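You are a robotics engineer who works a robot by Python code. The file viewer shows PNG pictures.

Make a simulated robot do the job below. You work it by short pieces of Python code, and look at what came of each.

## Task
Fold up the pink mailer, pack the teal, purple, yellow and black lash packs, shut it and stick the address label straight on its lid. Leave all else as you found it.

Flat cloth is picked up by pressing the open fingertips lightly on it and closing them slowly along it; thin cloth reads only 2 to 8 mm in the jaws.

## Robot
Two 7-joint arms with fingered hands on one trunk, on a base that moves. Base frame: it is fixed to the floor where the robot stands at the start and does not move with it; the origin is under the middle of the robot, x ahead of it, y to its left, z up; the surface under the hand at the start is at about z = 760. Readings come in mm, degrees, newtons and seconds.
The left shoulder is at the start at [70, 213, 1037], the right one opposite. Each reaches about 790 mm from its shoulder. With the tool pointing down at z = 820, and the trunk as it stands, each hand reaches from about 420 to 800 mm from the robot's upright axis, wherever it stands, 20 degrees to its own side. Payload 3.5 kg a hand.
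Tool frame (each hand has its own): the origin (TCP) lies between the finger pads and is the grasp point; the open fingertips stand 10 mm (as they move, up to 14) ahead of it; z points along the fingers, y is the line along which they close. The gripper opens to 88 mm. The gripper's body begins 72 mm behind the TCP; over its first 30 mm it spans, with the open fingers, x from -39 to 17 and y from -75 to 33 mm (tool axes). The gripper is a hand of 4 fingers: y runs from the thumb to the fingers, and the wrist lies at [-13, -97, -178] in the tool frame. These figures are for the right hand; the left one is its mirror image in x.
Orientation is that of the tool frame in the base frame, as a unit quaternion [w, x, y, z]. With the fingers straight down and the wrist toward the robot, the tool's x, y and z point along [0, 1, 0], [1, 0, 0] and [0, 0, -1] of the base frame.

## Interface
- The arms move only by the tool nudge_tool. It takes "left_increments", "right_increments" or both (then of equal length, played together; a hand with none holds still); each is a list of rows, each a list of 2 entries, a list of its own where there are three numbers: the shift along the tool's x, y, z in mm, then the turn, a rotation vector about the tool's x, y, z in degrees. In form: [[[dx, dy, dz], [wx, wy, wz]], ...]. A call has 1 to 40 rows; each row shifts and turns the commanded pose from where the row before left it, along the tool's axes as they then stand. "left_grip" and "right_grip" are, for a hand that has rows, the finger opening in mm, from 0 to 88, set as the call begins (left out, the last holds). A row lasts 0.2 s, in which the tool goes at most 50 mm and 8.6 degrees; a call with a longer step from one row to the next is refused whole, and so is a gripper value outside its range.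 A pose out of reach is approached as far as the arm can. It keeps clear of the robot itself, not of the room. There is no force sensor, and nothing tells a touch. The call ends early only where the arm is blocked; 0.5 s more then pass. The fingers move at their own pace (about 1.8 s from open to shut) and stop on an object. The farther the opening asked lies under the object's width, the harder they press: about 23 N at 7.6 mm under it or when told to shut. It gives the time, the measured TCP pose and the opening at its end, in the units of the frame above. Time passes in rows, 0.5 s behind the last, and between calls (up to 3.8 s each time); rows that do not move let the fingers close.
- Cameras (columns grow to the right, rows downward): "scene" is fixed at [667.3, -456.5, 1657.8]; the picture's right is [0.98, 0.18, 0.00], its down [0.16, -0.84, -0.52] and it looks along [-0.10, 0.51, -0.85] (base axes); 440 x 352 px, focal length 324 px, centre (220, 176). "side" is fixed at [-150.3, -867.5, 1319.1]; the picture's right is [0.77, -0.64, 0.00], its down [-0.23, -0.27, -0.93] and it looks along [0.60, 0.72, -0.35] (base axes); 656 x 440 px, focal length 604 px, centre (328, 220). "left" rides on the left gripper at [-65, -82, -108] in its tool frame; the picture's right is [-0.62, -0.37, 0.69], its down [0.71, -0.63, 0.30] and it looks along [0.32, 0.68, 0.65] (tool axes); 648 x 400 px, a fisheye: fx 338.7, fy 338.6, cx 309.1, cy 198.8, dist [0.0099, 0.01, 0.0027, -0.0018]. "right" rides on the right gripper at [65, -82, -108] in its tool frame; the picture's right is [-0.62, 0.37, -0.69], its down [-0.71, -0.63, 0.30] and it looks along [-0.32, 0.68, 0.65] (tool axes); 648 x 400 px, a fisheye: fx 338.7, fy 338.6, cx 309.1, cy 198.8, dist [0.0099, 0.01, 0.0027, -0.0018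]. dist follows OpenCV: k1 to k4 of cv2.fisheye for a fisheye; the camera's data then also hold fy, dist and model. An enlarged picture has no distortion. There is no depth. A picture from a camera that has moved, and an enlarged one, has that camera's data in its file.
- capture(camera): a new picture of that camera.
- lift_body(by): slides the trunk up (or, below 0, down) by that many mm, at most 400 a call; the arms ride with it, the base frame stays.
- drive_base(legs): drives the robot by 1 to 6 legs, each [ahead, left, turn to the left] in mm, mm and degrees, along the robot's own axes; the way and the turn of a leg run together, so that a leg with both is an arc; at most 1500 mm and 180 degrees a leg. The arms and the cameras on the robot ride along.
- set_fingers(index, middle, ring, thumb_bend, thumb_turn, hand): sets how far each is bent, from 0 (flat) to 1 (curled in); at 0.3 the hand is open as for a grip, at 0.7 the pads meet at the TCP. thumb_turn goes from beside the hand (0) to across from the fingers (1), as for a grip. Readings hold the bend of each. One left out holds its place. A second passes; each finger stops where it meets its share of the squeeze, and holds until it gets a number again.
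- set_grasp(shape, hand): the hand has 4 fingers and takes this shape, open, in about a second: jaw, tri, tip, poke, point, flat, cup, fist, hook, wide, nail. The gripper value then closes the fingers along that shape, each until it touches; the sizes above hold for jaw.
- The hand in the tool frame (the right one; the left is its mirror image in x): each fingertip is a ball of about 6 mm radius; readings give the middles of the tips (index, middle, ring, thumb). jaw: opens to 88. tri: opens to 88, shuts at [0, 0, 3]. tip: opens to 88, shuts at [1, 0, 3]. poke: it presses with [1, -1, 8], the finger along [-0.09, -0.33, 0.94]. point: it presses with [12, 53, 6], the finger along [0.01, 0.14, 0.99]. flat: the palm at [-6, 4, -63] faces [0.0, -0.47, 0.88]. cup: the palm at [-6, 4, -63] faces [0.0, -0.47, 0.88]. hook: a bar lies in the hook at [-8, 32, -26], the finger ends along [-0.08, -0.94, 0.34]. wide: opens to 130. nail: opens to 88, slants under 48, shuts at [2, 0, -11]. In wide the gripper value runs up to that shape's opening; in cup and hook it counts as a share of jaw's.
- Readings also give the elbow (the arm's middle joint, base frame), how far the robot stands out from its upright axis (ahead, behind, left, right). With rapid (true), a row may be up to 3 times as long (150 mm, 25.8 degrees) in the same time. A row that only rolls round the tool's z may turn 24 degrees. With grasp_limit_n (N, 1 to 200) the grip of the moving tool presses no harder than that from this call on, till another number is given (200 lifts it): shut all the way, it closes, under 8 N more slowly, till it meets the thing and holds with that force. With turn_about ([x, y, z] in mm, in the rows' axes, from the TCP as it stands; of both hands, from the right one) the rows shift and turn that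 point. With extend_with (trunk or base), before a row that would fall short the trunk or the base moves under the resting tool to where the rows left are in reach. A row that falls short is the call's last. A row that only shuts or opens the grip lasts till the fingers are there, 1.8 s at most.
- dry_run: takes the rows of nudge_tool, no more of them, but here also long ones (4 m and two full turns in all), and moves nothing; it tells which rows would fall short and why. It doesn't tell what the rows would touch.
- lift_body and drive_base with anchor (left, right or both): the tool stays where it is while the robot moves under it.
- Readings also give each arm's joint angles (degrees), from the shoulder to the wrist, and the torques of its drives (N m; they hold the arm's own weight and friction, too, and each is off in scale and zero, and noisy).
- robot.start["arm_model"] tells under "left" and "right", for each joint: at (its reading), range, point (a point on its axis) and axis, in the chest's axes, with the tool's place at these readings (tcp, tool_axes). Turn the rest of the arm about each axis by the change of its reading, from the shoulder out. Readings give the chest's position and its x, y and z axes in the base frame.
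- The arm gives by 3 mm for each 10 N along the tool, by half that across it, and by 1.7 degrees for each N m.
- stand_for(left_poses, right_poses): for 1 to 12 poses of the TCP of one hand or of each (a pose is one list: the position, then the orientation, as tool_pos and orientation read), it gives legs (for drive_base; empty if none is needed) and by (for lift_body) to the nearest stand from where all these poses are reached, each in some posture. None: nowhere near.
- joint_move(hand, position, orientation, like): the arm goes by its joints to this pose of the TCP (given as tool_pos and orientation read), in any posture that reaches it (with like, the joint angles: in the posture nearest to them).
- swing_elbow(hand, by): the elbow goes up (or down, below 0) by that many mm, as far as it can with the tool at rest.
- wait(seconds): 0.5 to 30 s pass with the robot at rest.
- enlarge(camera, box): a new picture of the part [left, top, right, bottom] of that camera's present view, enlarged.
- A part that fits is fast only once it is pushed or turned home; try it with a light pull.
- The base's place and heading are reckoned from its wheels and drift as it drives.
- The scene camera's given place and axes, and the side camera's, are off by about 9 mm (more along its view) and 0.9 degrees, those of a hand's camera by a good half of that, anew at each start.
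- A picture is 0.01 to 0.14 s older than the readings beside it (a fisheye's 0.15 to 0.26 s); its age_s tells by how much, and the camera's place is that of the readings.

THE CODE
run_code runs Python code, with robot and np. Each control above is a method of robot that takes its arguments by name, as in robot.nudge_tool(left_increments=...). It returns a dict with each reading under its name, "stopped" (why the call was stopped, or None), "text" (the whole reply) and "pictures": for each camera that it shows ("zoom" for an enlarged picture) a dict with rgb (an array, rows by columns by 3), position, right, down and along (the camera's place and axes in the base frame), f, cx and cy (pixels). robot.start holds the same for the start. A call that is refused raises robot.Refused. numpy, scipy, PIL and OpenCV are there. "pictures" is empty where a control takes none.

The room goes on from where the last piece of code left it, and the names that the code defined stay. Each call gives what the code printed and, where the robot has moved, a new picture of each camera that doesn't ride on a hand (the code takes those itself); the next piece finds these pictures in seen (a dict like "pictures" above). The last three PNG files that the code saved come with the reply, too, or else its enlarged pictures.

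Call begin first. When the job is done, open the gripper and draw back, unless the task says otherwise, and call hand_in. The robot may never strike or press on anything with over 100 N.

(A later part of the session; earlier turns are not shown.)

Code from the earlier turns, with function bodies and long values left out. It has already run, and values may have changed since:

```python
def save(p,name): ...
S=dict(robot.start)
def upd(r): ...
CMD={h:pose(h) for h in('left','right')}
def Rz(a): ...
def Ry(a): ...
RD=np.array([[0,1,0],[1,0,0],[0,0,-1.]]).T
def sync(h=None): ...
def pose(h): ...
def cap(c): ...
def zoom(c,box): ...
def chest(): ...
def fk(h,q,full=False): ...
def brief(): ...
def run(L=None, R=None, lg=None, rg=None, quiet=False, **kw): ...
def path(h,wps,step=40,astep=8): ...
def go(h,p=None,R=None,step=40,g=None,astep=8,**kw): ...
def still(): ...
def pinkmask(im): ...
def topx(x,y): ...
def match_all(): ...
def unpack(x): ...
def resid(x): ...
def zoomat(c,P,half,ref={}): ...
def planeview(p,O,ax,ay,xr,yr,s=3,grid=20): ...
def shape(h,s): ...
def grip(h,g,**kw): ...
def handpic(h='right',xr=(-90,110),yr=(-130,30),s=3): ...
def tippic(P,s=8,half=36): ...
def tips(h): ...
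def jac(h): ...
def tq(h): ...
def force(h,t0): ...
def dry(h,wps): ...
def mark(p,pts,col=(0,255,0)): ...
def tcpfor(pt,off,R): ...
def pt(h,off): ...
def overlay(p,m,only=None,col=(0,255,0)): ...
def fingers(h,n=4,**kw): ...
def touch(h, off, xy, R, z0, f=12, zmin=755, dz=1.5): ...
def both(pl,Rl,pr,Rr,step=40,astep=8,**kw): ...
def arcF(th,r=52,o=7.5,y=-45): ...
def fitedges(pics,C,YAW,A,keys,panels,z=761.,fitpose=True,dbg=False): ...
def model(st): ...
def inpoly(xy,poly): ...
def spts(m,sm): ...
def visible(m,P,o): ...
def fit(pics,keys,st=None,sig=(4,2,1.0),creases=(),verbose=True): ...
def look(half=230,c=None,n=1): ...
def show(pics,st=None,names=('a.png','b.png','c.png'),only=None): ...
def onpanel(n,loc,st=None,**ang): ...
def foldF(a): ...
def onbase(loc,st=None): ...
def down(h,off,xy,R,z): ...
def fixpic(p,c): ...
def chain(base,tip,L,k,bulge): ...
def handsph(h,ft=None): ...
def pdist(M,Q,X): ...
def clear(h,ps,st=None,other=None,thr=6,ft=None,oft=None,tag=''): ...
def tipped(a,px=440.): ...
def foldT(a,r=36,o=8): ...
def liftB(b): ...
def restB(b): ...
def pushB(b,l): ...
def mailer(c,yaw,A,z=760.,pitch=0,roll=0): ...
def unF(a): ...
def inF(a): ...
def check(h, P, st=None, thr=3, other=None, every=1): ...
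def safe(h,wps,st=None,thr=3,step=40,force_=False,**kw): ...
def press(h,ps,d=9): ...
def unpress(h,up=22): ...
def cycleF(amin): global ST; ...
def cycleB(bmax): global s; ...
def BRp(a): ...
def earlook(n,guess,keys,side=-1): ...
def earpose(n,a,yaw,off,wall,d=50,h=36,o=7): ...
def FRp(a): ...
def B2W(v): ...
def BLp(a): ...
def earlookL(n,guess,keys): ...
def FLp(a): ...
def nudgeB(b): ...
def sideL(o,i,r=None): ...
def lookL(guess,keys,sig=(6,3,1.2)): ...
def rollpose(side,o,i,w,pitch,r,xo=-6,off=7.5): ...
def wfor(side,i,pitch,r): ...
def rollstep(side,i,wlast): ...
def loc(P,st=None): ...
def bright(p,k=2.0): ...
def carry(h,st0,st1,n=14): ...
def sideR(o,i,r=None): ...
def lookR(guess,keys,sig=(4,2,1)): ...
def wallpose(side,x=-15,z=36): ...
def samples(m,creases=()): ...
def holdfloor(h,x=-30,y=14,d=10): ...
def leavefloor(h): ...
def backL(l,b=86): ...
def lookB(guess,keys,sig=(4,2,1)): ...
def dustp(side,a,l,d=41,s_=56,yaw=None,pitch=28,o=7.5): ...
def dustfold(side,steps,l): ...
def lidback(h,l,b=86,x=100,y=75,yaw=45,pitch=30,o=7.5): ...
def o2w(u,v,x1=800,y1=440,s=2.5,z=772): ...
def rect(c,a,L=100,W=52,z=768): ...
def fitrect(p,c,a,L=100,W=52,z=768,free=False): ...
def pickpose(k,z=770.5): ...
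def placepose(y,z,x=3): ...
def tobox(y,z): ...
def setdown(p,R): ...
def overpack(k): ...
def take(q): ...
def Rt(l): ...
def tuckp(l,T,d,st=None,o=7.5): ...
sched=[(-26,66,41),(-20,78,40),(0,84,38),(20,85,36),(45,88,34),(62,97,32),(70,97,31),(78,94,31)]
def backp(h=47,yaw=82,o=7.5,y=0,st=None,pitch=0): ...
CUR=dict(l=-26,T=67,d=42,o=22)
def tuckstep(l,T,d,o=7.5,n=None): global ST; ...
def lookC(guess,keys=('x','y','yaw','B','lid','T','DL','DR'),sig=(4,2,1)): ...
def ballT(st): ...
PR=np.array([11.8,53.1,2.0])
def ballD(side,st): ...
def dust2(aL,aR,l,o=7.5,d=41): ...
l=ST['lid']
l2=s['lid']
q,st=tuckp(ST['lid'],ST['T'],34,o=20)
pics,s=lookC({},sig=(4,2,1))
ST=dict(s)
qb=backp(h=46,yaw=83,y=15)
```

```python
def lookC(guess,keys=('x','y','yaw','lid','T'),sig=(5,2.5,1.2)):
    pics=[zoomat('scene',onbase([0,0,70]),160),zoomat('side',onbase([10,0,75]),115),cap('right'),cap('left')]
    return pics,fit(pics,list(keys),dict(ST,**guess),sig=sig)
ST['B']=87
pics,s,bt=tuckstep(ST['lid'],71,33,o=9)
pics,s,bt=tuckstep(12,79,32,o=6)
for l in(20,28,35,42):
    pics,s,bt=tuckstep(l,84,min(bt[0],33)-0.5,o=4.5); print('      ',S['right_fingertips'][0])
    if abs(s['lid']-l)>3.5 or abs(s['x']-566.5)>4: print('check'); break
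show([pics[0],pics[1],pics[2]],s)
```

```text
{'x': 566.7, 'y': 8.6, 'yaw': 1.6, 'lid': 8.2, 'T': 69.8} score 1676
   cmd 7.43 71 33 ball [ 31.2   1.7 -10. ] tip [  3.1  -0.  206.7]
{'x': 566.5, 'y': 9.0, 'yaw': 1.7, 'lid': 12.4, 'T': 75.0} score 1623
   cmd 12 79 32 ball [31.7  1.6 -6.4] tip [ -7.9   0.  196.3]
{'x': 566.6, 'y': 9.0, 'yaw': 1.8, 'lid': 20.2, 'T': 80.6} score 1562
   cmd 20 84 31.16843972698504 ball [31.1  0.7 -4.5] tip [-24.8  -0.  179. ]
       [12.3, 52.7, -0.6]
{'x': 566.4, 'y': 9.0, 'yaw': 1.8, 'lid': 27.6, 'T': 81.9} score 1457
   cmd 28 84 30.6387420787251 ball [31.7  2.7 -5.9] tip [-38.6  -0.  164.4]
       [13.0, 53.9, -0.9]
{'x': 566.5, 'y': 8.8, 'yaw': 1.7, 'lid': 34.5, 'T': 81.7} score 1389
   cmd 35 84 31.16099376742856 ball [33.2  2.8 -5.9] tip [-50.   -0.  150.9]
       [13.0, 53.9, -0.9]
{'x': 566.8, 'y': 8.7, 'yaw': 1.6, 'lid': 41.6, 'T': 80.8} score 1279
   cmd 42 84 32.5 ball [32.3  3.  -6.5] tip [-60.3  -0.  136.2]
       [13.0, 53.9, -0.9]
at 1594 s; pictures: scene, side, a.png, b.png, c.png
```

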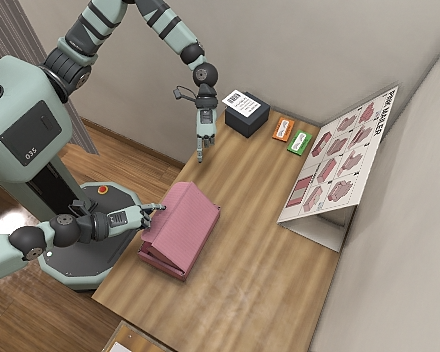

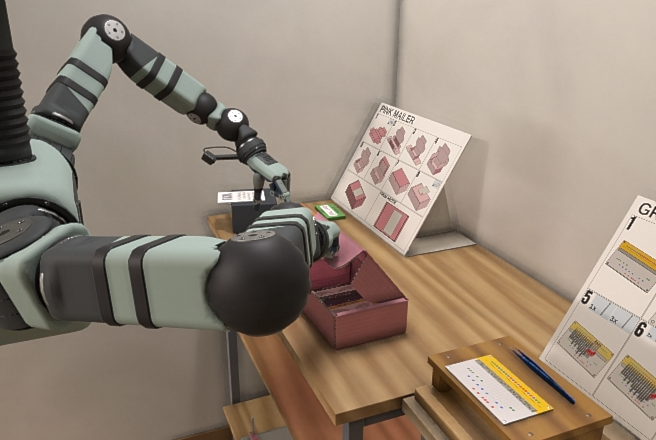

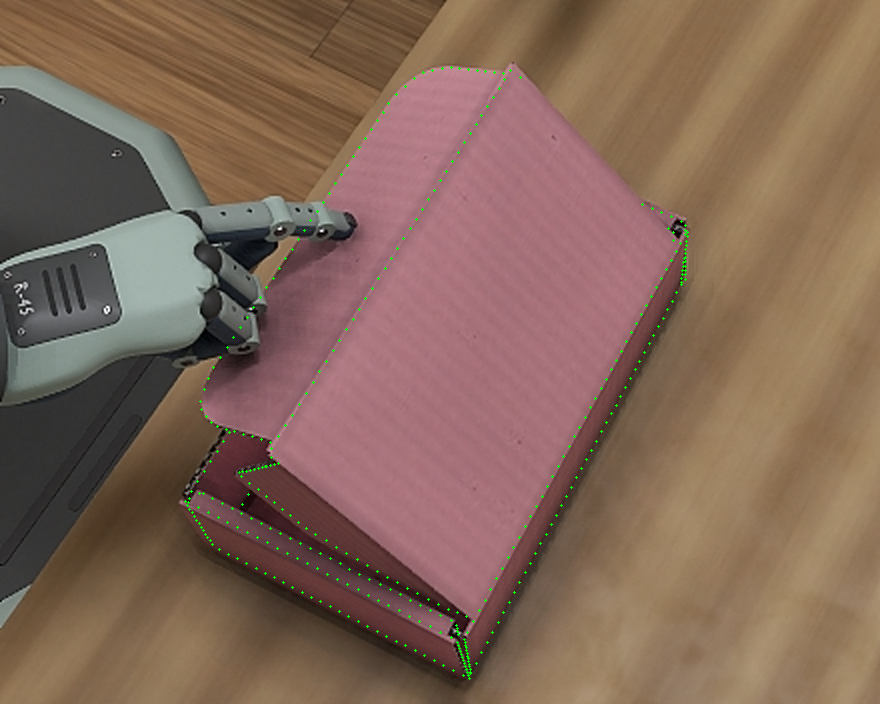

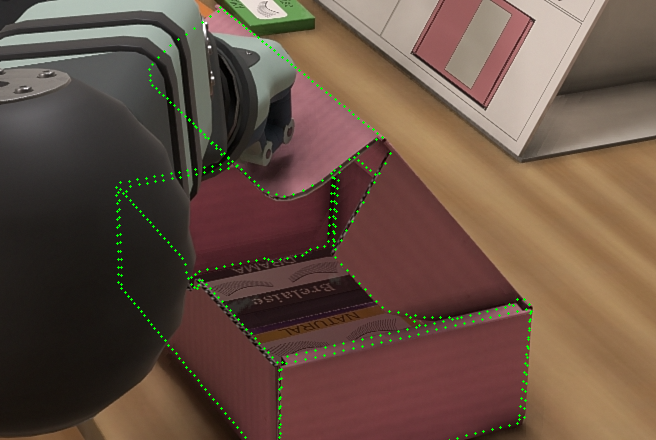

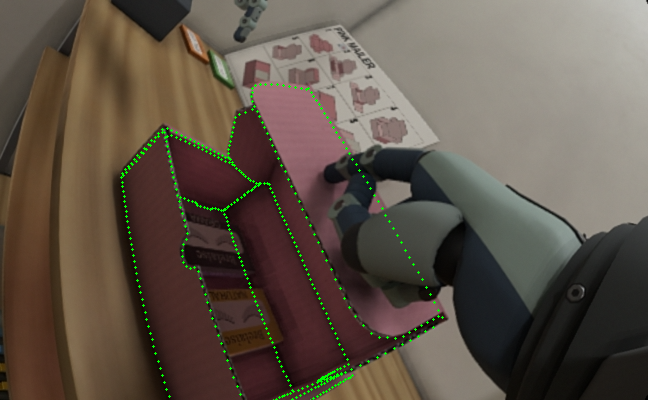

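```python
PL=np.array([-11.5,52.2,2.2]); qb=backp(h=46,yaw=83,y=13,o=8)
safe('left',[(qb[0]+[0,150,40],qb[1],22),(qb[0]+[9,110,2],qb[1],15),(qb[0]+[9,0,0],qb[1],12),(qb[0]+[2,0,0],qb[1],3)],thr=-1); still()
e=pose('left')[0]-qb[0]; print(e); go('left',CMD['left'][0]-[e[0],0,0],step=2,quiet=True); still(); print(pose('left')[0]-qb[0])
pics,s=lookC({}); ST=dict(s)
save(zoomat('scene',onbase([70,20,50]),60),'a.png'); show([pics[3],pics[2]],s,names=['b.png','c.png'])
```

```text
[ 2.9  1.  -0.4]
[ 0.8  0.1 -0.3]
{'x': 566.1, 'y': 8.6, 'yaw': 1.8, 'lid': 41.3, 'T': 82.1} score 1155
at 1601 s; pictures: scene, side, a.png, b.png, c.png
```

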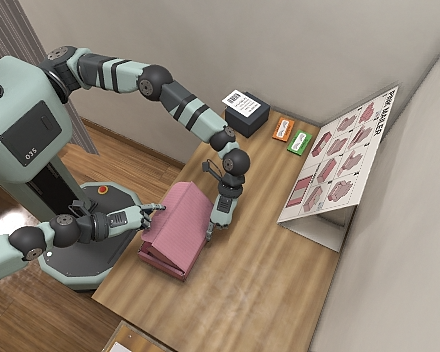

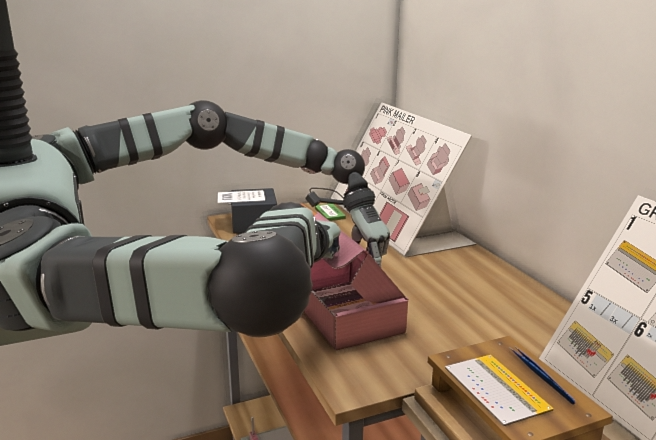

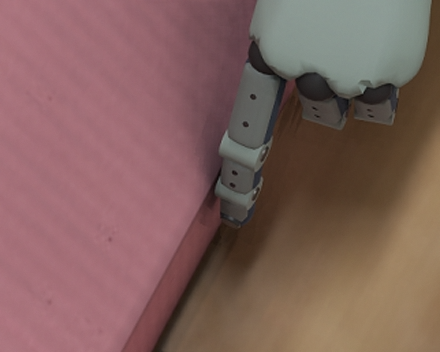

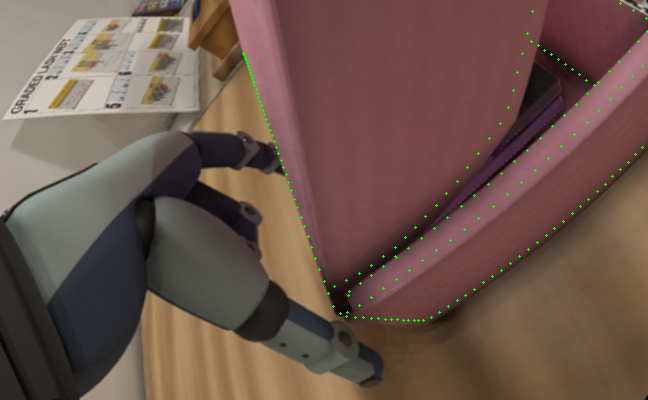

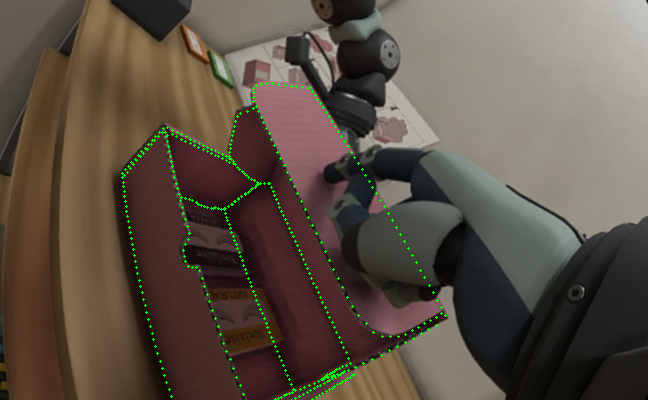

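```python
for l,T in((49,89),(56,95),(61,99)):
    pics,s,bt=tuckstep(l,T,min(bt[0],34)-0.7,o=4.5); print('      ',S['right_fingertips'][0])
    if abs(s['lid']-l)>4 or abs(s['x']-566.5)>5 or abs(s['yaw']-1.7)>2: print('check'); break
show([pics[0],pics[1],pics[2]],s)
```

```text
{'x': 566.7, 'y': 8.7, 'yaw': 1.9, 'lid': 48.1, 'T': 84.5} score 1194
   cmd 49 89 31.629999485917832 ball [32.7  2.9 -5.4] tip [-65.4  -0.  118.2]
       [13.7, 55.0, -1.2]
{'x': 568.1, 'y': 8.4, 'yaw': 1.8, 'lid': 55.4, 'T': 88.5} score 1247
   cmd 56 95 32.006229564398474 ball [31.9  3.2 -6.3] tip [-68.3   0.   97.8]
       [13.7, 55.0, -1.2]
{'x': 569.0, 'y': 8.6, 'yaw': 1.7, 'lid': 59.8, 'T': 93.0} score 1143
   cmd 61 99 31.23651059083675 ball [33.6  2.1 -6.1] tip [-66.8   0.   84.9]
       [14.0, 54.2, -0.5]
at 1607 s; pictures: scene, side, a.png, b.png, c.png
```

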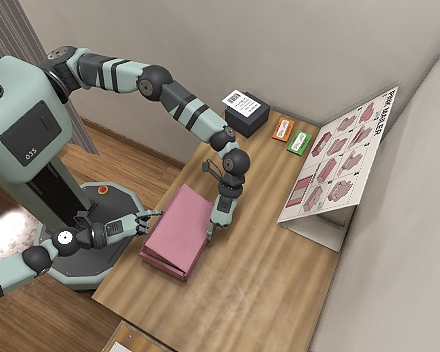

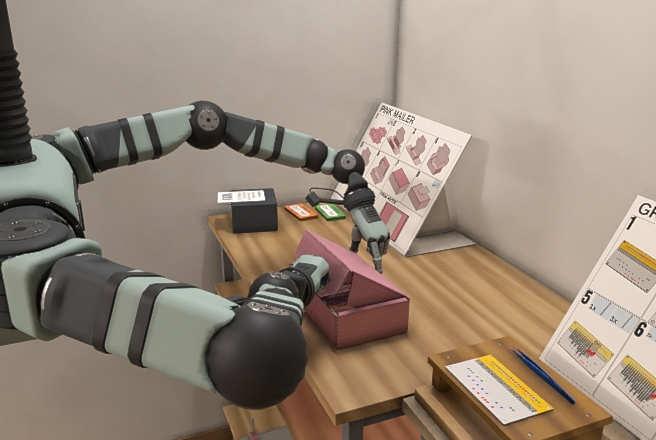

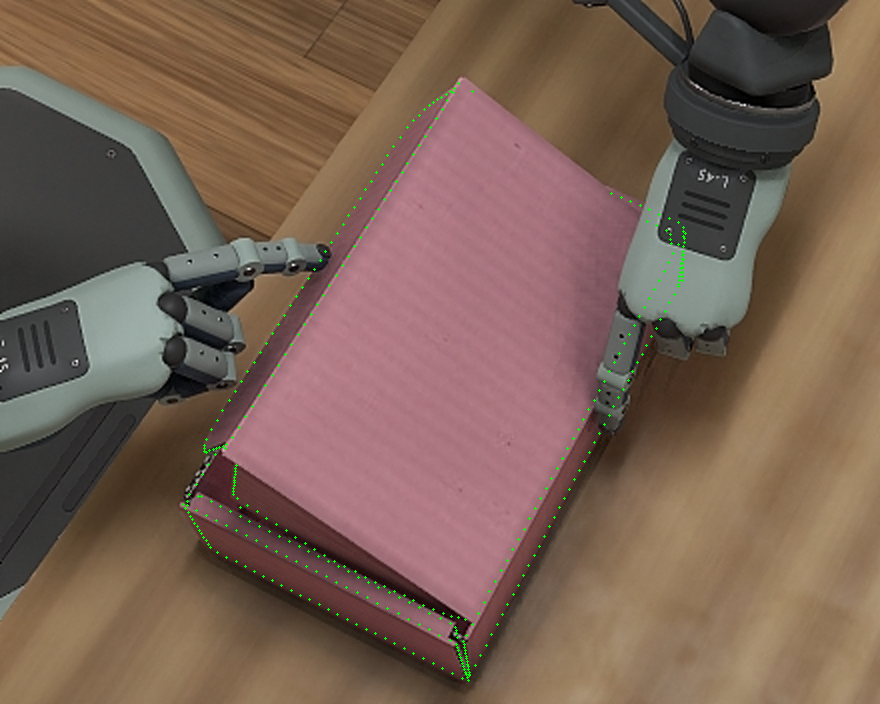

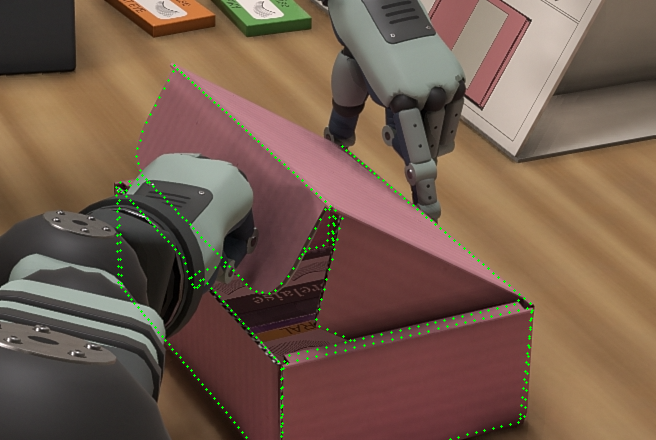

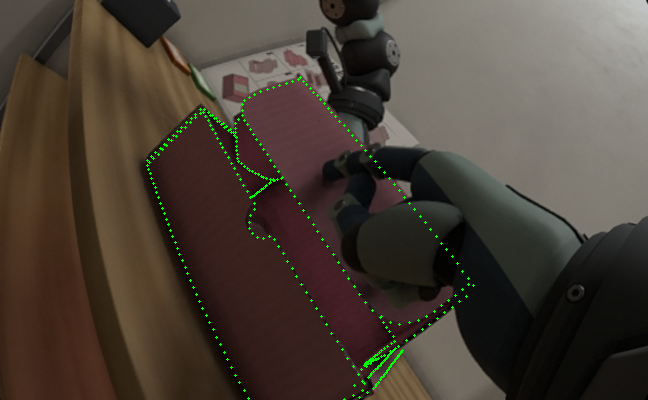

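```python
pics,s,bt=tuckstep(62.5,105,33,o=4.5)
pics,s,bt=tuckstep(66,105,min(bt[0],35),o=4.5)
s2=fit(pics,['x','y','yaw','B','lid','T','F'],dict(s),sig=(2,1)); print(loc(onpanel('T',[57,0,0],s2),s2),loc(onpanel('F',[62,0,0],s2),s2))
save(bright(zoomat('side',onbase([-55,-90,70]),35),1.5),'a.png'); save(bright(zoomat('right',onbase([-65,40,65]),50),2),'b.png'); save(bright(zoomat('scene',onbase([-55,-95,70]),40),1.4),'c.png')
```

```text
{'x': 569.7, 'y': 8.7, 'yaw': 1.7, 'lid': 62.1, 'T': 99.5} score 1177
   cmd 62.5 105 33 ball [32.3  2.  -7.3] tip [-61.7   0.   76.6]
{'x': 569.8, 'y': 8.8, 'yaw': 1.8, 'lid': 65.2, 'T': 100.9} score 1086
   cmd 66 105 32.3283147713294 ball [32.1  2.7 -6.7] tip [-60.9   0.   68.9]
{'x': 569.9, 'y': 8.8, 'yaw': 1.8, 'B': 87.0, 'lid': 65.2, 'T': 100.7, 'F': 89.0} score 938
[-61.1   0.   69. ] [-67.5  -0.   62. ]
at 1610 s; pictures: scene, side, a.png, b.png, c.png
```

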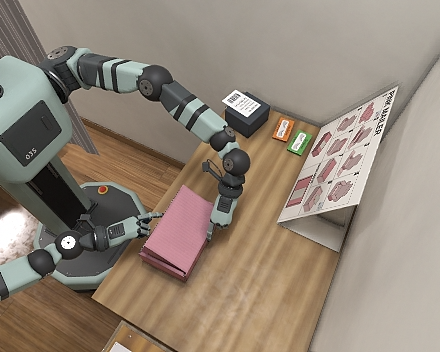

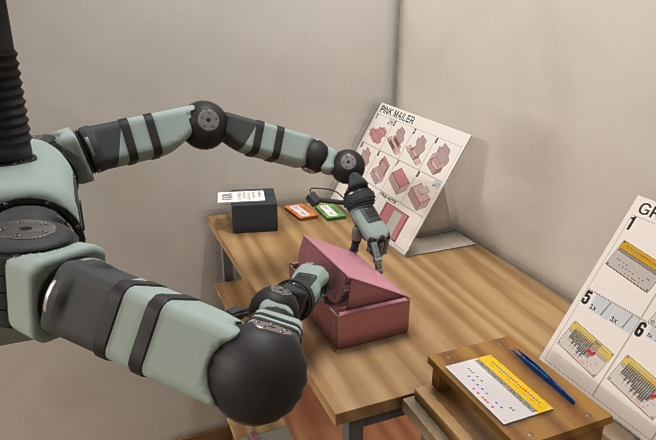

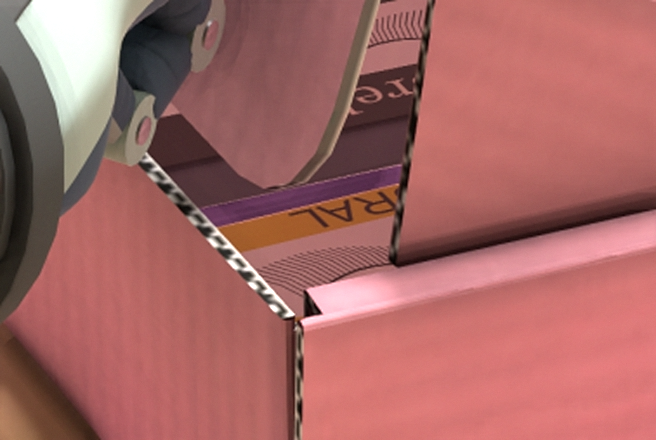

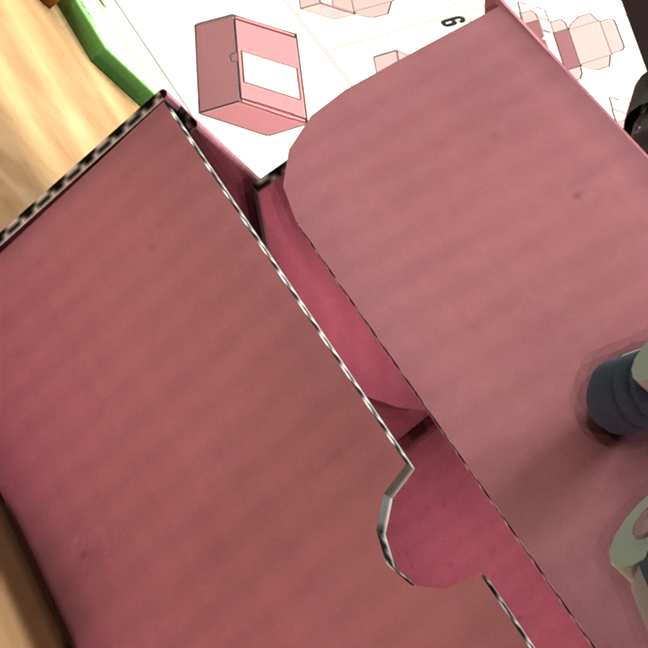

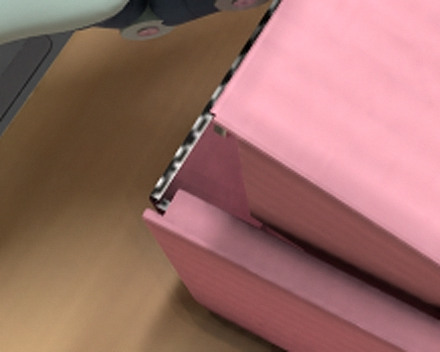

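```python
for l,T in((71.5,104),(77,102)):
    q,st=tuckp(l,T-4,32); clear('right',q,st,tag=str(l),thr=8)
    pics,s,bt=tuckstep(l,T,min(bt[0],34)-0.2,o=4.5); print(loc(pt('right',PR)))
    if abs(s['lid']-l)>3.5: print('check'); break
show([pics[0],pics[1]],s); save(bright(pics[2],1.8),'c.png')
```

```text
71.5 right T:idx2 2,idx1 7
{'x': 569.8, 'y': 8.9, 'yaw': 1.8, 'lid': 71.5, 'T': 100.9} score 964
   cmd 71.5 104 31.941066535887263 ball [31.3  2.4 -8.2] tip [-60.7  -0.   54.7]
[-62.2   0.9  79.8]
77 right F:idx2 4,rng0 5,rng1 5 | T:idx2 2,idx1 6
{'x': 569.8, 'y': 8.7, 'yaw': 1.8, 'lid': 76.8, 'T': 100.0} score 867
   cmd 77 102 31.069154425815125 ball [30.8  2.9 -8. ] tip [-60.2   0.   42.7]
[-62.8   1.7  69. ]
at 1613 s; pictures: scene, side, a.png, b.png, c.png
```

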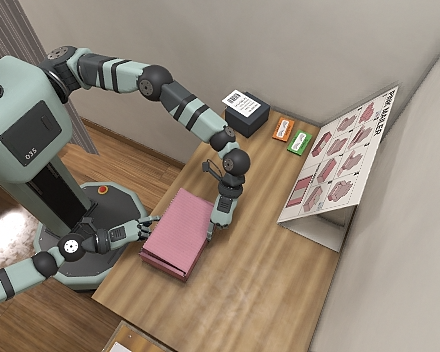

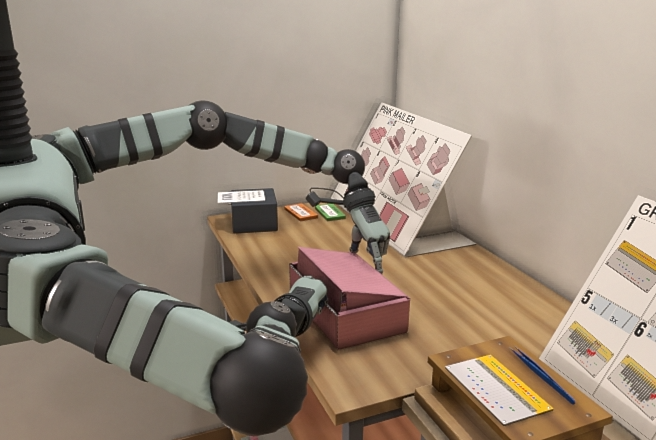

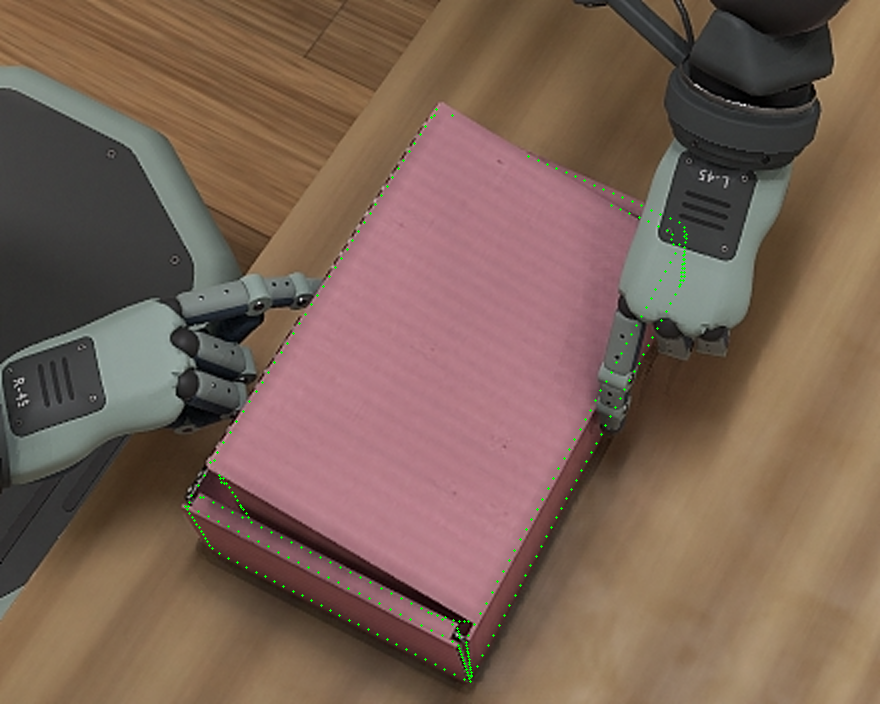

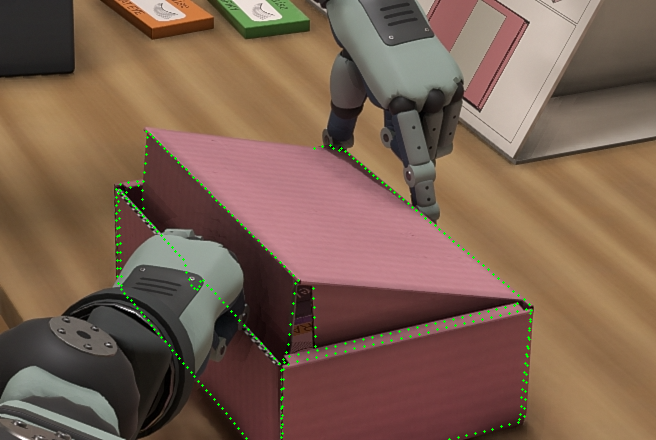

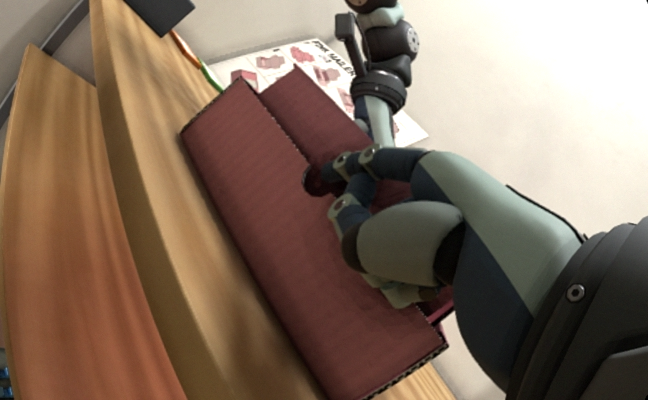

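```python
go('right',CMD['right'][0]+B2W([-9,0,0]),step=1.5,quiet=True); go('right',CMD['right'][0]+B2W([-10,0,3]),step=3,quiet=True); still()
pics,s=lookC({'T':94}); print(loc(onpanel('T',[57,0,0],s),s)); ST=dict(s); show([pics[0],pics[1]],s)
```

```text
{'x': 568.0, 'y': 8.2, 'yaw': 2.4, 'lid': 75.8, 'T': 107.8} score 881
[-52.9   0.   44.6]
at 1617 s; pictures: scene, side, a.png, b.png
```

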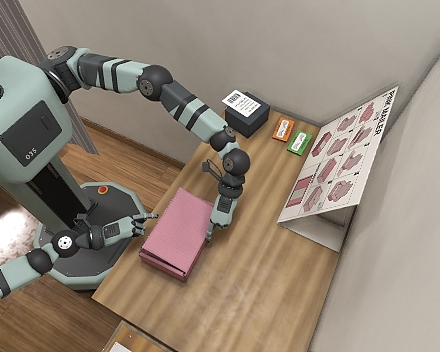

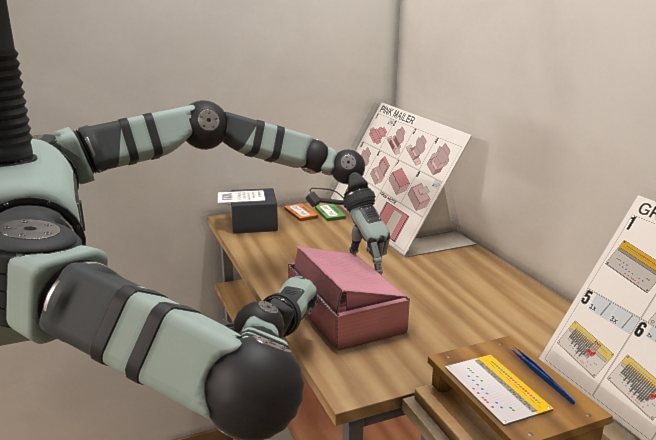

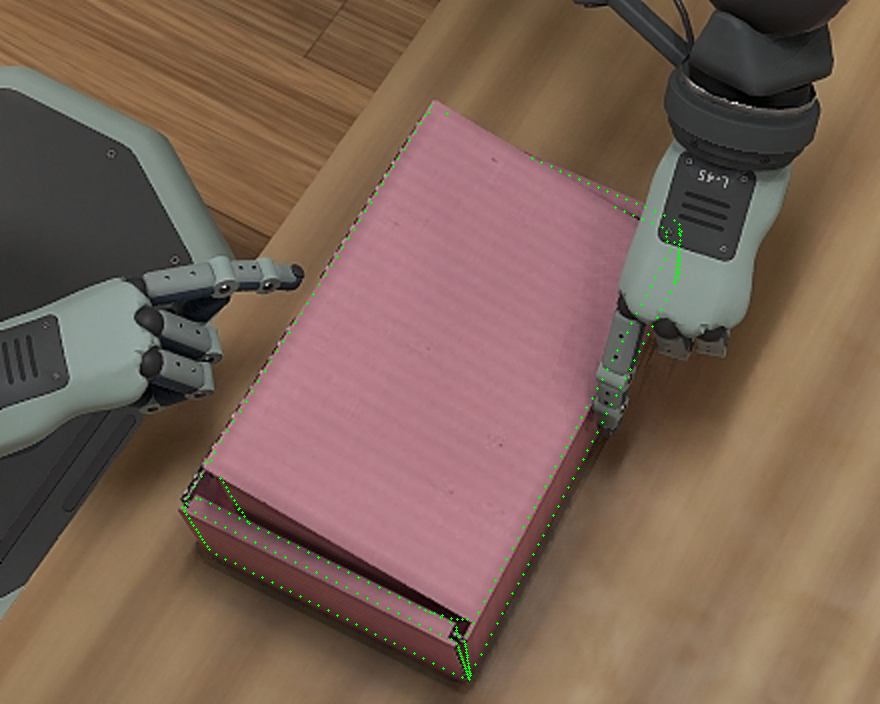

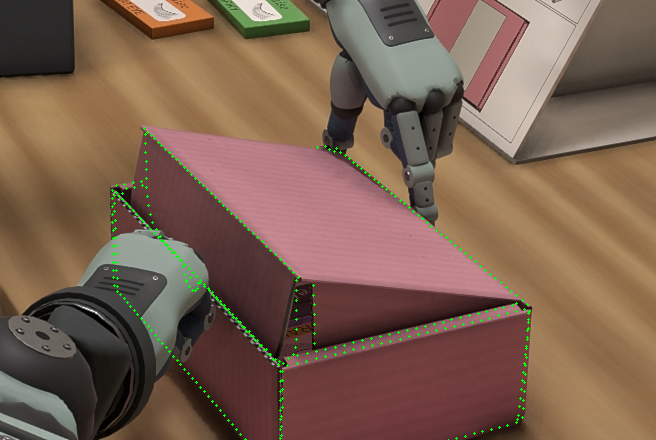

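```python
ST['T']=94
Rp=Rz(45+ST['yaw'])@Ry(-12)@RD
def lidp(l,o=7.5,x=116,y=0): return tcpfor(onpanel('lid',[x,y,-o],dict(ST,lid=l)),PR,Rp),Rp
q=lidp(76,o=16); p0=CMD['right'][0]
safe('right',[(p0+B2W([-6,0,45]),None,10),(q[0]+[-6,0,8],Rp,12),(q[0],Rp,5)]); still(); t0=tq('right')
for l in(77,82,87,91,93.5):
    go('right',*lidp(l,o=6.5),step=2.5,quiet=True); still()
    pics,s=lookC({'lid':l,'T':90},keys=('x','y','yaw','lid')); print('  ',l,force('right',t0),loc(pt('right',PR)),S['right_fingertips'][0])
    if s['lid']<l-4: print('check'); break
save(pics[0],'a.png'); save(pics[1],'b.png'); save(bright(pics[2],1.5),'c.png')
```

```text
{'x': 568.0, 'y': 7.4, 'yaw': 2.3, 'lid': 75.4} score 887
   77 [ 0.2 -0.9  1.8] [-40.7   2.9 103. ] [11.0, 52.6, 0.1]
{'x': 568.0, 'y': 7.7, 'yaw': 2.4, 'lid': 79.8} score 912
   82 [-1.1 -1.8  3.5] [-42.4   3.4  94. ] [10.7, 54.0, -0.5]
{'x': 567.9, 'y': 7.5, 'yaw': 2.4, 'lid': 85.4} score 943
   87 [ 0.5 -1.2  2.2] [-44.4   2.   83.1] [11.9, 53.9, -1.4]
{'x': 568.3, 'y': 7.7, 'yaw': 2.3, 'lid': 94.0} score 977
   91 [2.1 1.  0.2] [-44.8   2.5  75.1] [11.9, 53.9, -1.4]
{'x': 568.3, 'y': 7.5, 'yaw': 2.2, 'lid': 92.2} score 1035
   93.5 [ 1.8 -0.1  1.3] [-46.7   2.2  70.6] [11.9, 53.9, -1.4]
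at 1629 s; pictures: scene, side, a.png, b.png, c.png
```

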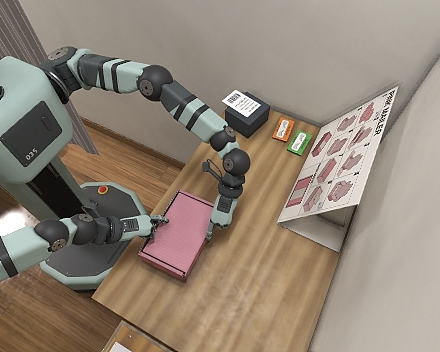

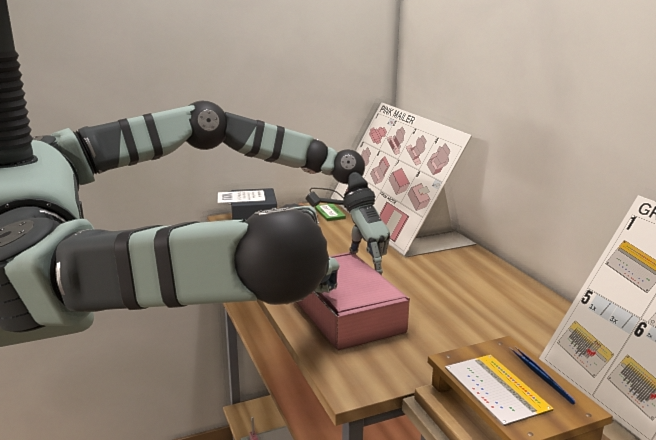

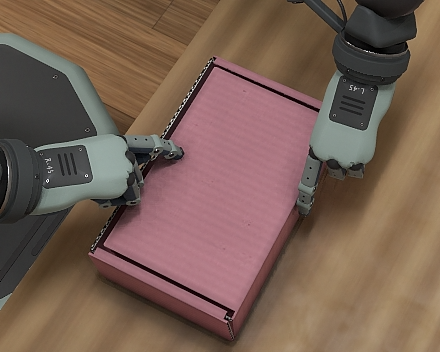

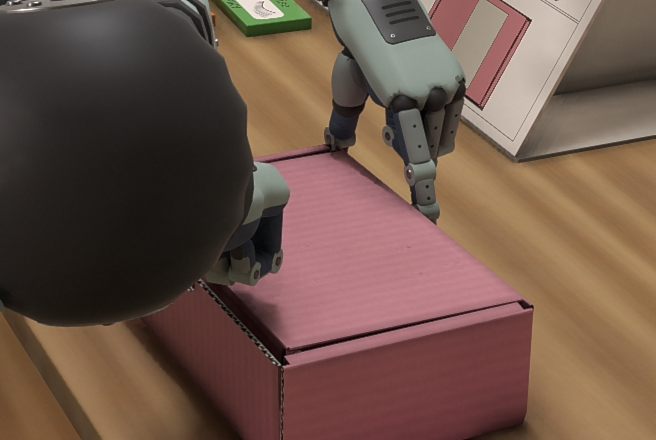

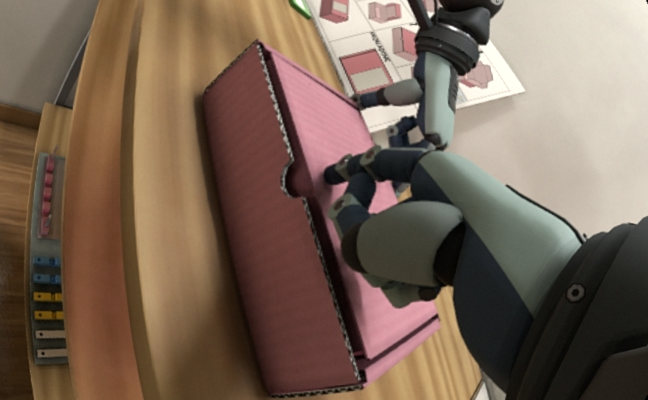

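```python
go('right',*lidp(95.5,o=6.5),step=1.5,quiet=True); still(); print(force('right',t0),loc(pt('right',PR)),S['right_fingertips'][0])
save(zoomat('side',onbase([-30,-90,60]),60),'c.png')
go('right',*lidp(93,o=14),step=2,quiet=True)
go('right',CMD['right'][0]+[-25,-110,50],step=20,quiet=True)
safe('left',[(CMD['left'][0]+[9,0,2],None,4),(CMD['left'][0]+[9,110,20],None,20),(np.array([560,230,880.]),Rz(-75)@Ry(-5)@RD,20)],thr=-3); upd(robot.wait(seconds=3))
pics,s=lookC({'lid':92,'T':85},keys=('x','y','yaw','B','F','lid'),sig=(3,1.5,0.8)); print(s['B']+s['lid']); show([pics[0],pics[1]],s)
```

```text
[2.9 0.7 0.6] [-46.1   2.5  66.6] [11.5, 53.0, 0.2]
{'x': 568.0, 'y': 7.6, 'yaw': 2.3, 'B': 87.7, 'F': 94.8, 'lid': 93.5} score 776
181.25
at 1641 s; pictures: scene, side, c.png, a.png, b.png
```

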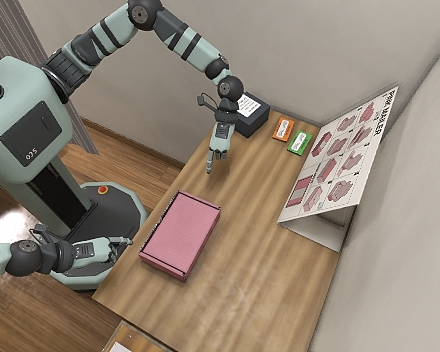

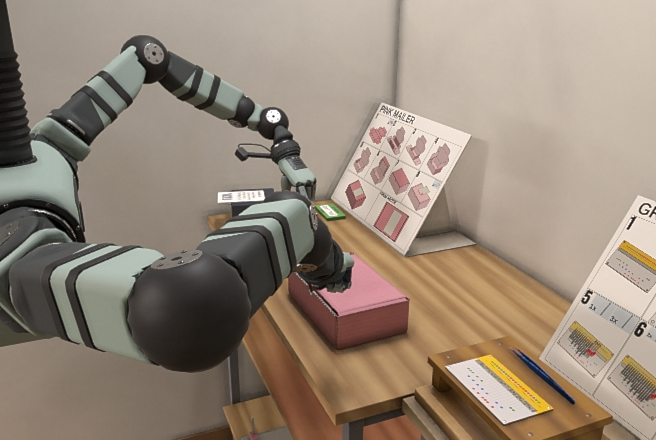

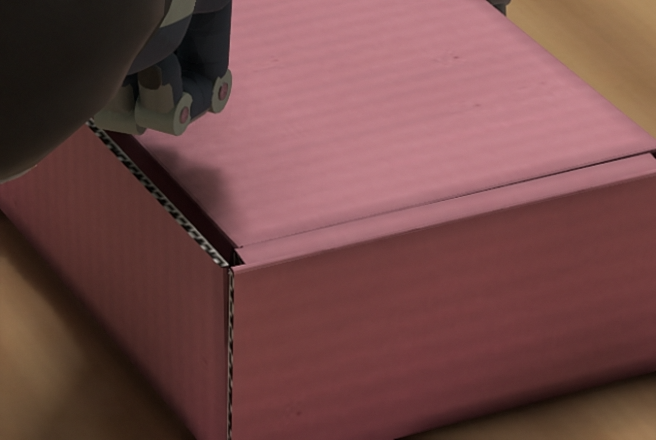

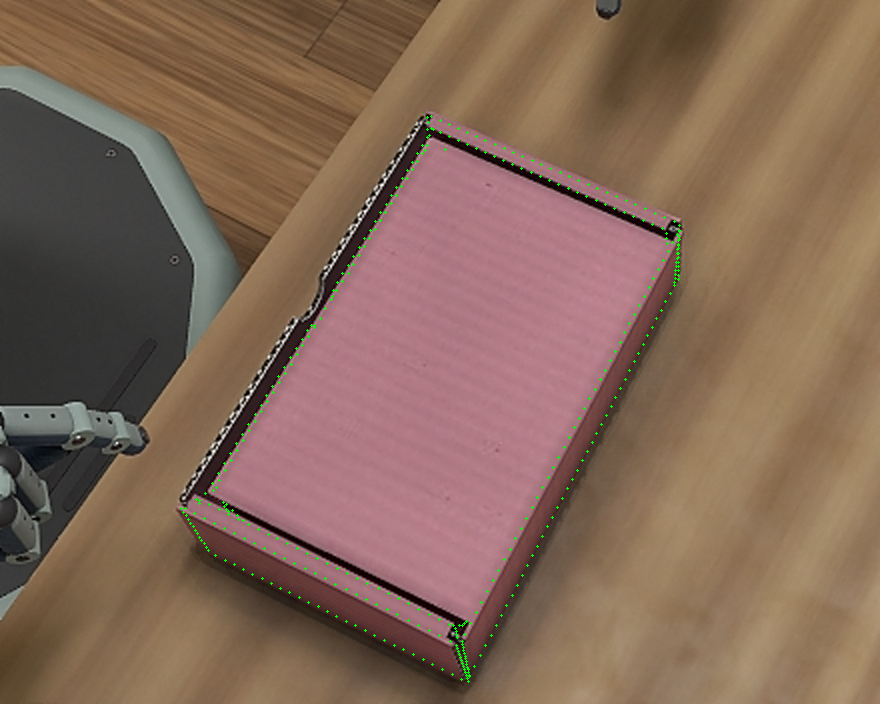

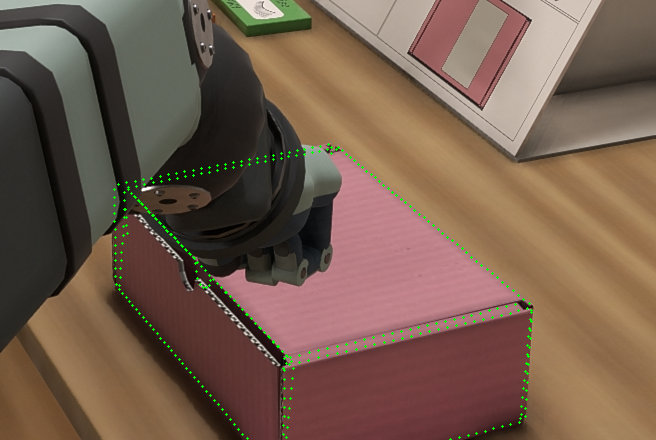

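```python
ST.update(x=568,y=7.6,yaw=2.3,B=87,lid=94,F=89,T=84)
qb=backp(h=50,yaw=83,y=13,o=8); Rf=Rz(35+ST['yaw'])@Ry(-30)@RD
def frontp(o): return tcpfor(onbase([-66.5-o,15,44]),PR,Rf),Rf
clear('right',frontp(7.5),thr=8); dry('right',[frontp(25),frontp(5)])
safe('left',[(qb[0]+[0,150,40],qb[1],22),(qb[0]+[9,110,2],qb[1],15),(qb[0]+[9,0,0],qb[1],12),(qb[0]+[1,0,0],qb[1],3)],thr=-1)
safe('right',[(frontp(28)[0]+[0,-30,35],Rf,20),(frontp(22)[0],Rf,12),(frontp(9)[0],Rf,3)],thr=-1); still()
tl,tr=tq('left'),tq('right')
for i in range(3):
    both(CMD['left'][0]+B2W([-3.0,0,0]),None,CMD['right'][0]+B2W([1.6,0,0]),None,step=1.5,quiet=True); still()
    print(force('left',tl),force('right',tr),loc(pt('left',PL)),loc(pt('right',PR)),S['right_fingertips'][0])
save(zoomat('scene',onbase([0,0,60]),130),'a.png'); save(zoomat('side',onbase([0,-100,40]),60),'b.png')
```

```text
right F:idx2 -0,idx1 2 | T:idx2 6
every row is in reach
right fingertips at the last pose, as now bent (base frame): [[439.0, -102.0, 807.0], [376.0, -146.0, 820.0], [377.0, -160.0, 823.0], [409.0, -115.0, 821.0]]
[ 2.2  0.7 -1. ] [ 0.3  0.2 -0.4] [78.1 14.7 49.5] [-73.5  16.4  46.1] [12.2, 52.5, 0.3]
[3.2 1.  0.1] [-3.2 -0.8  1.1] [73.7 13.  51.4] [-72.6  16.6  45.7] [12.7, 50.1, 1.0]
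[3.9 2.1 1.8] [-4.4 -1.9  1.8] [71.4 15.  50.9] [-72.5  16.5  46.4] [12.7, 50.1, 1.0]
at 1654 s; pictures: scene, side, a.png, b.png
```

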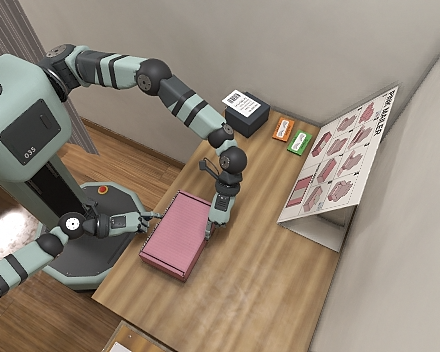

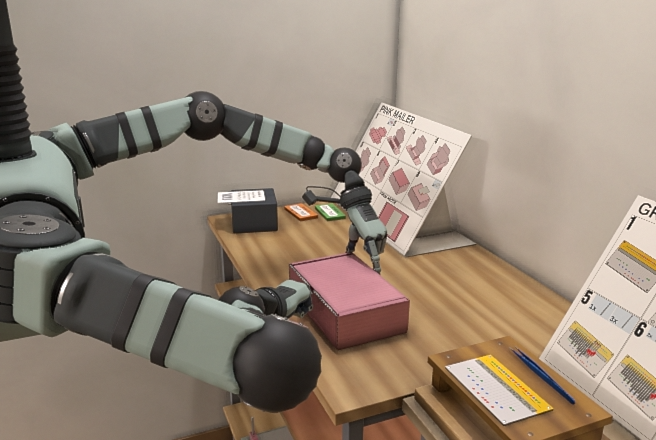

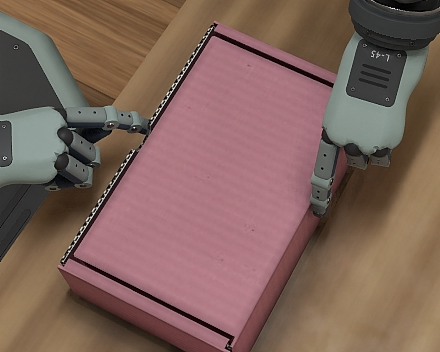

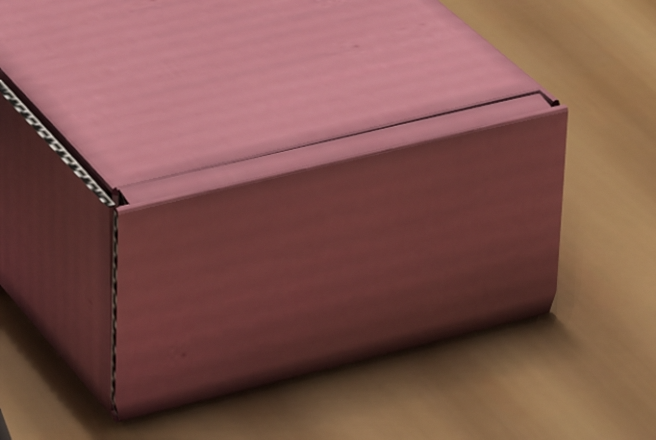

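```python
both(CMD['left'][0]+B2W([14,0,0]),None,CMD['right'][0]+B2W([-12,0,0]),None,step=2,quiet=True)
go('right',CMD['right'][0]+[-15,-40,40],step=15,quiet=True); go('right',[520,-200,930],Rz(70)@Ry(-15)@RD,step=25,quiet=True)
safe('left',[(CMD['left'][0]+[4,110,20],None,20),(np.array([560,230,890.]),Rz(-60)@Ry(-5)@RD,20),(np.array([560,260,930.]),RD,20)],thr=-6); shape('left','jaw'); upd(robot.wait(seconds=2))
pics,s=lookC({'lid':92,'T':85,'B':88},keys=('x','y','yaw','B','lid'),sig=(2,1)); print(s['B']+s['lid']); ST=dict(s); show([pics[0]],s)
save(zoomat('scene',[510,505,833],100),'b.png'); save(zoomat('side',[510,505,820],70),'c.png')
```

```text
{'x': 570.0, 'y': 8.2, 'yaw': 1.7, 'B': 90.5, 'lid': 91.2} score 798
181.7
at 1666 s; pictures: scene, side, a.png, b.png, c.png
```

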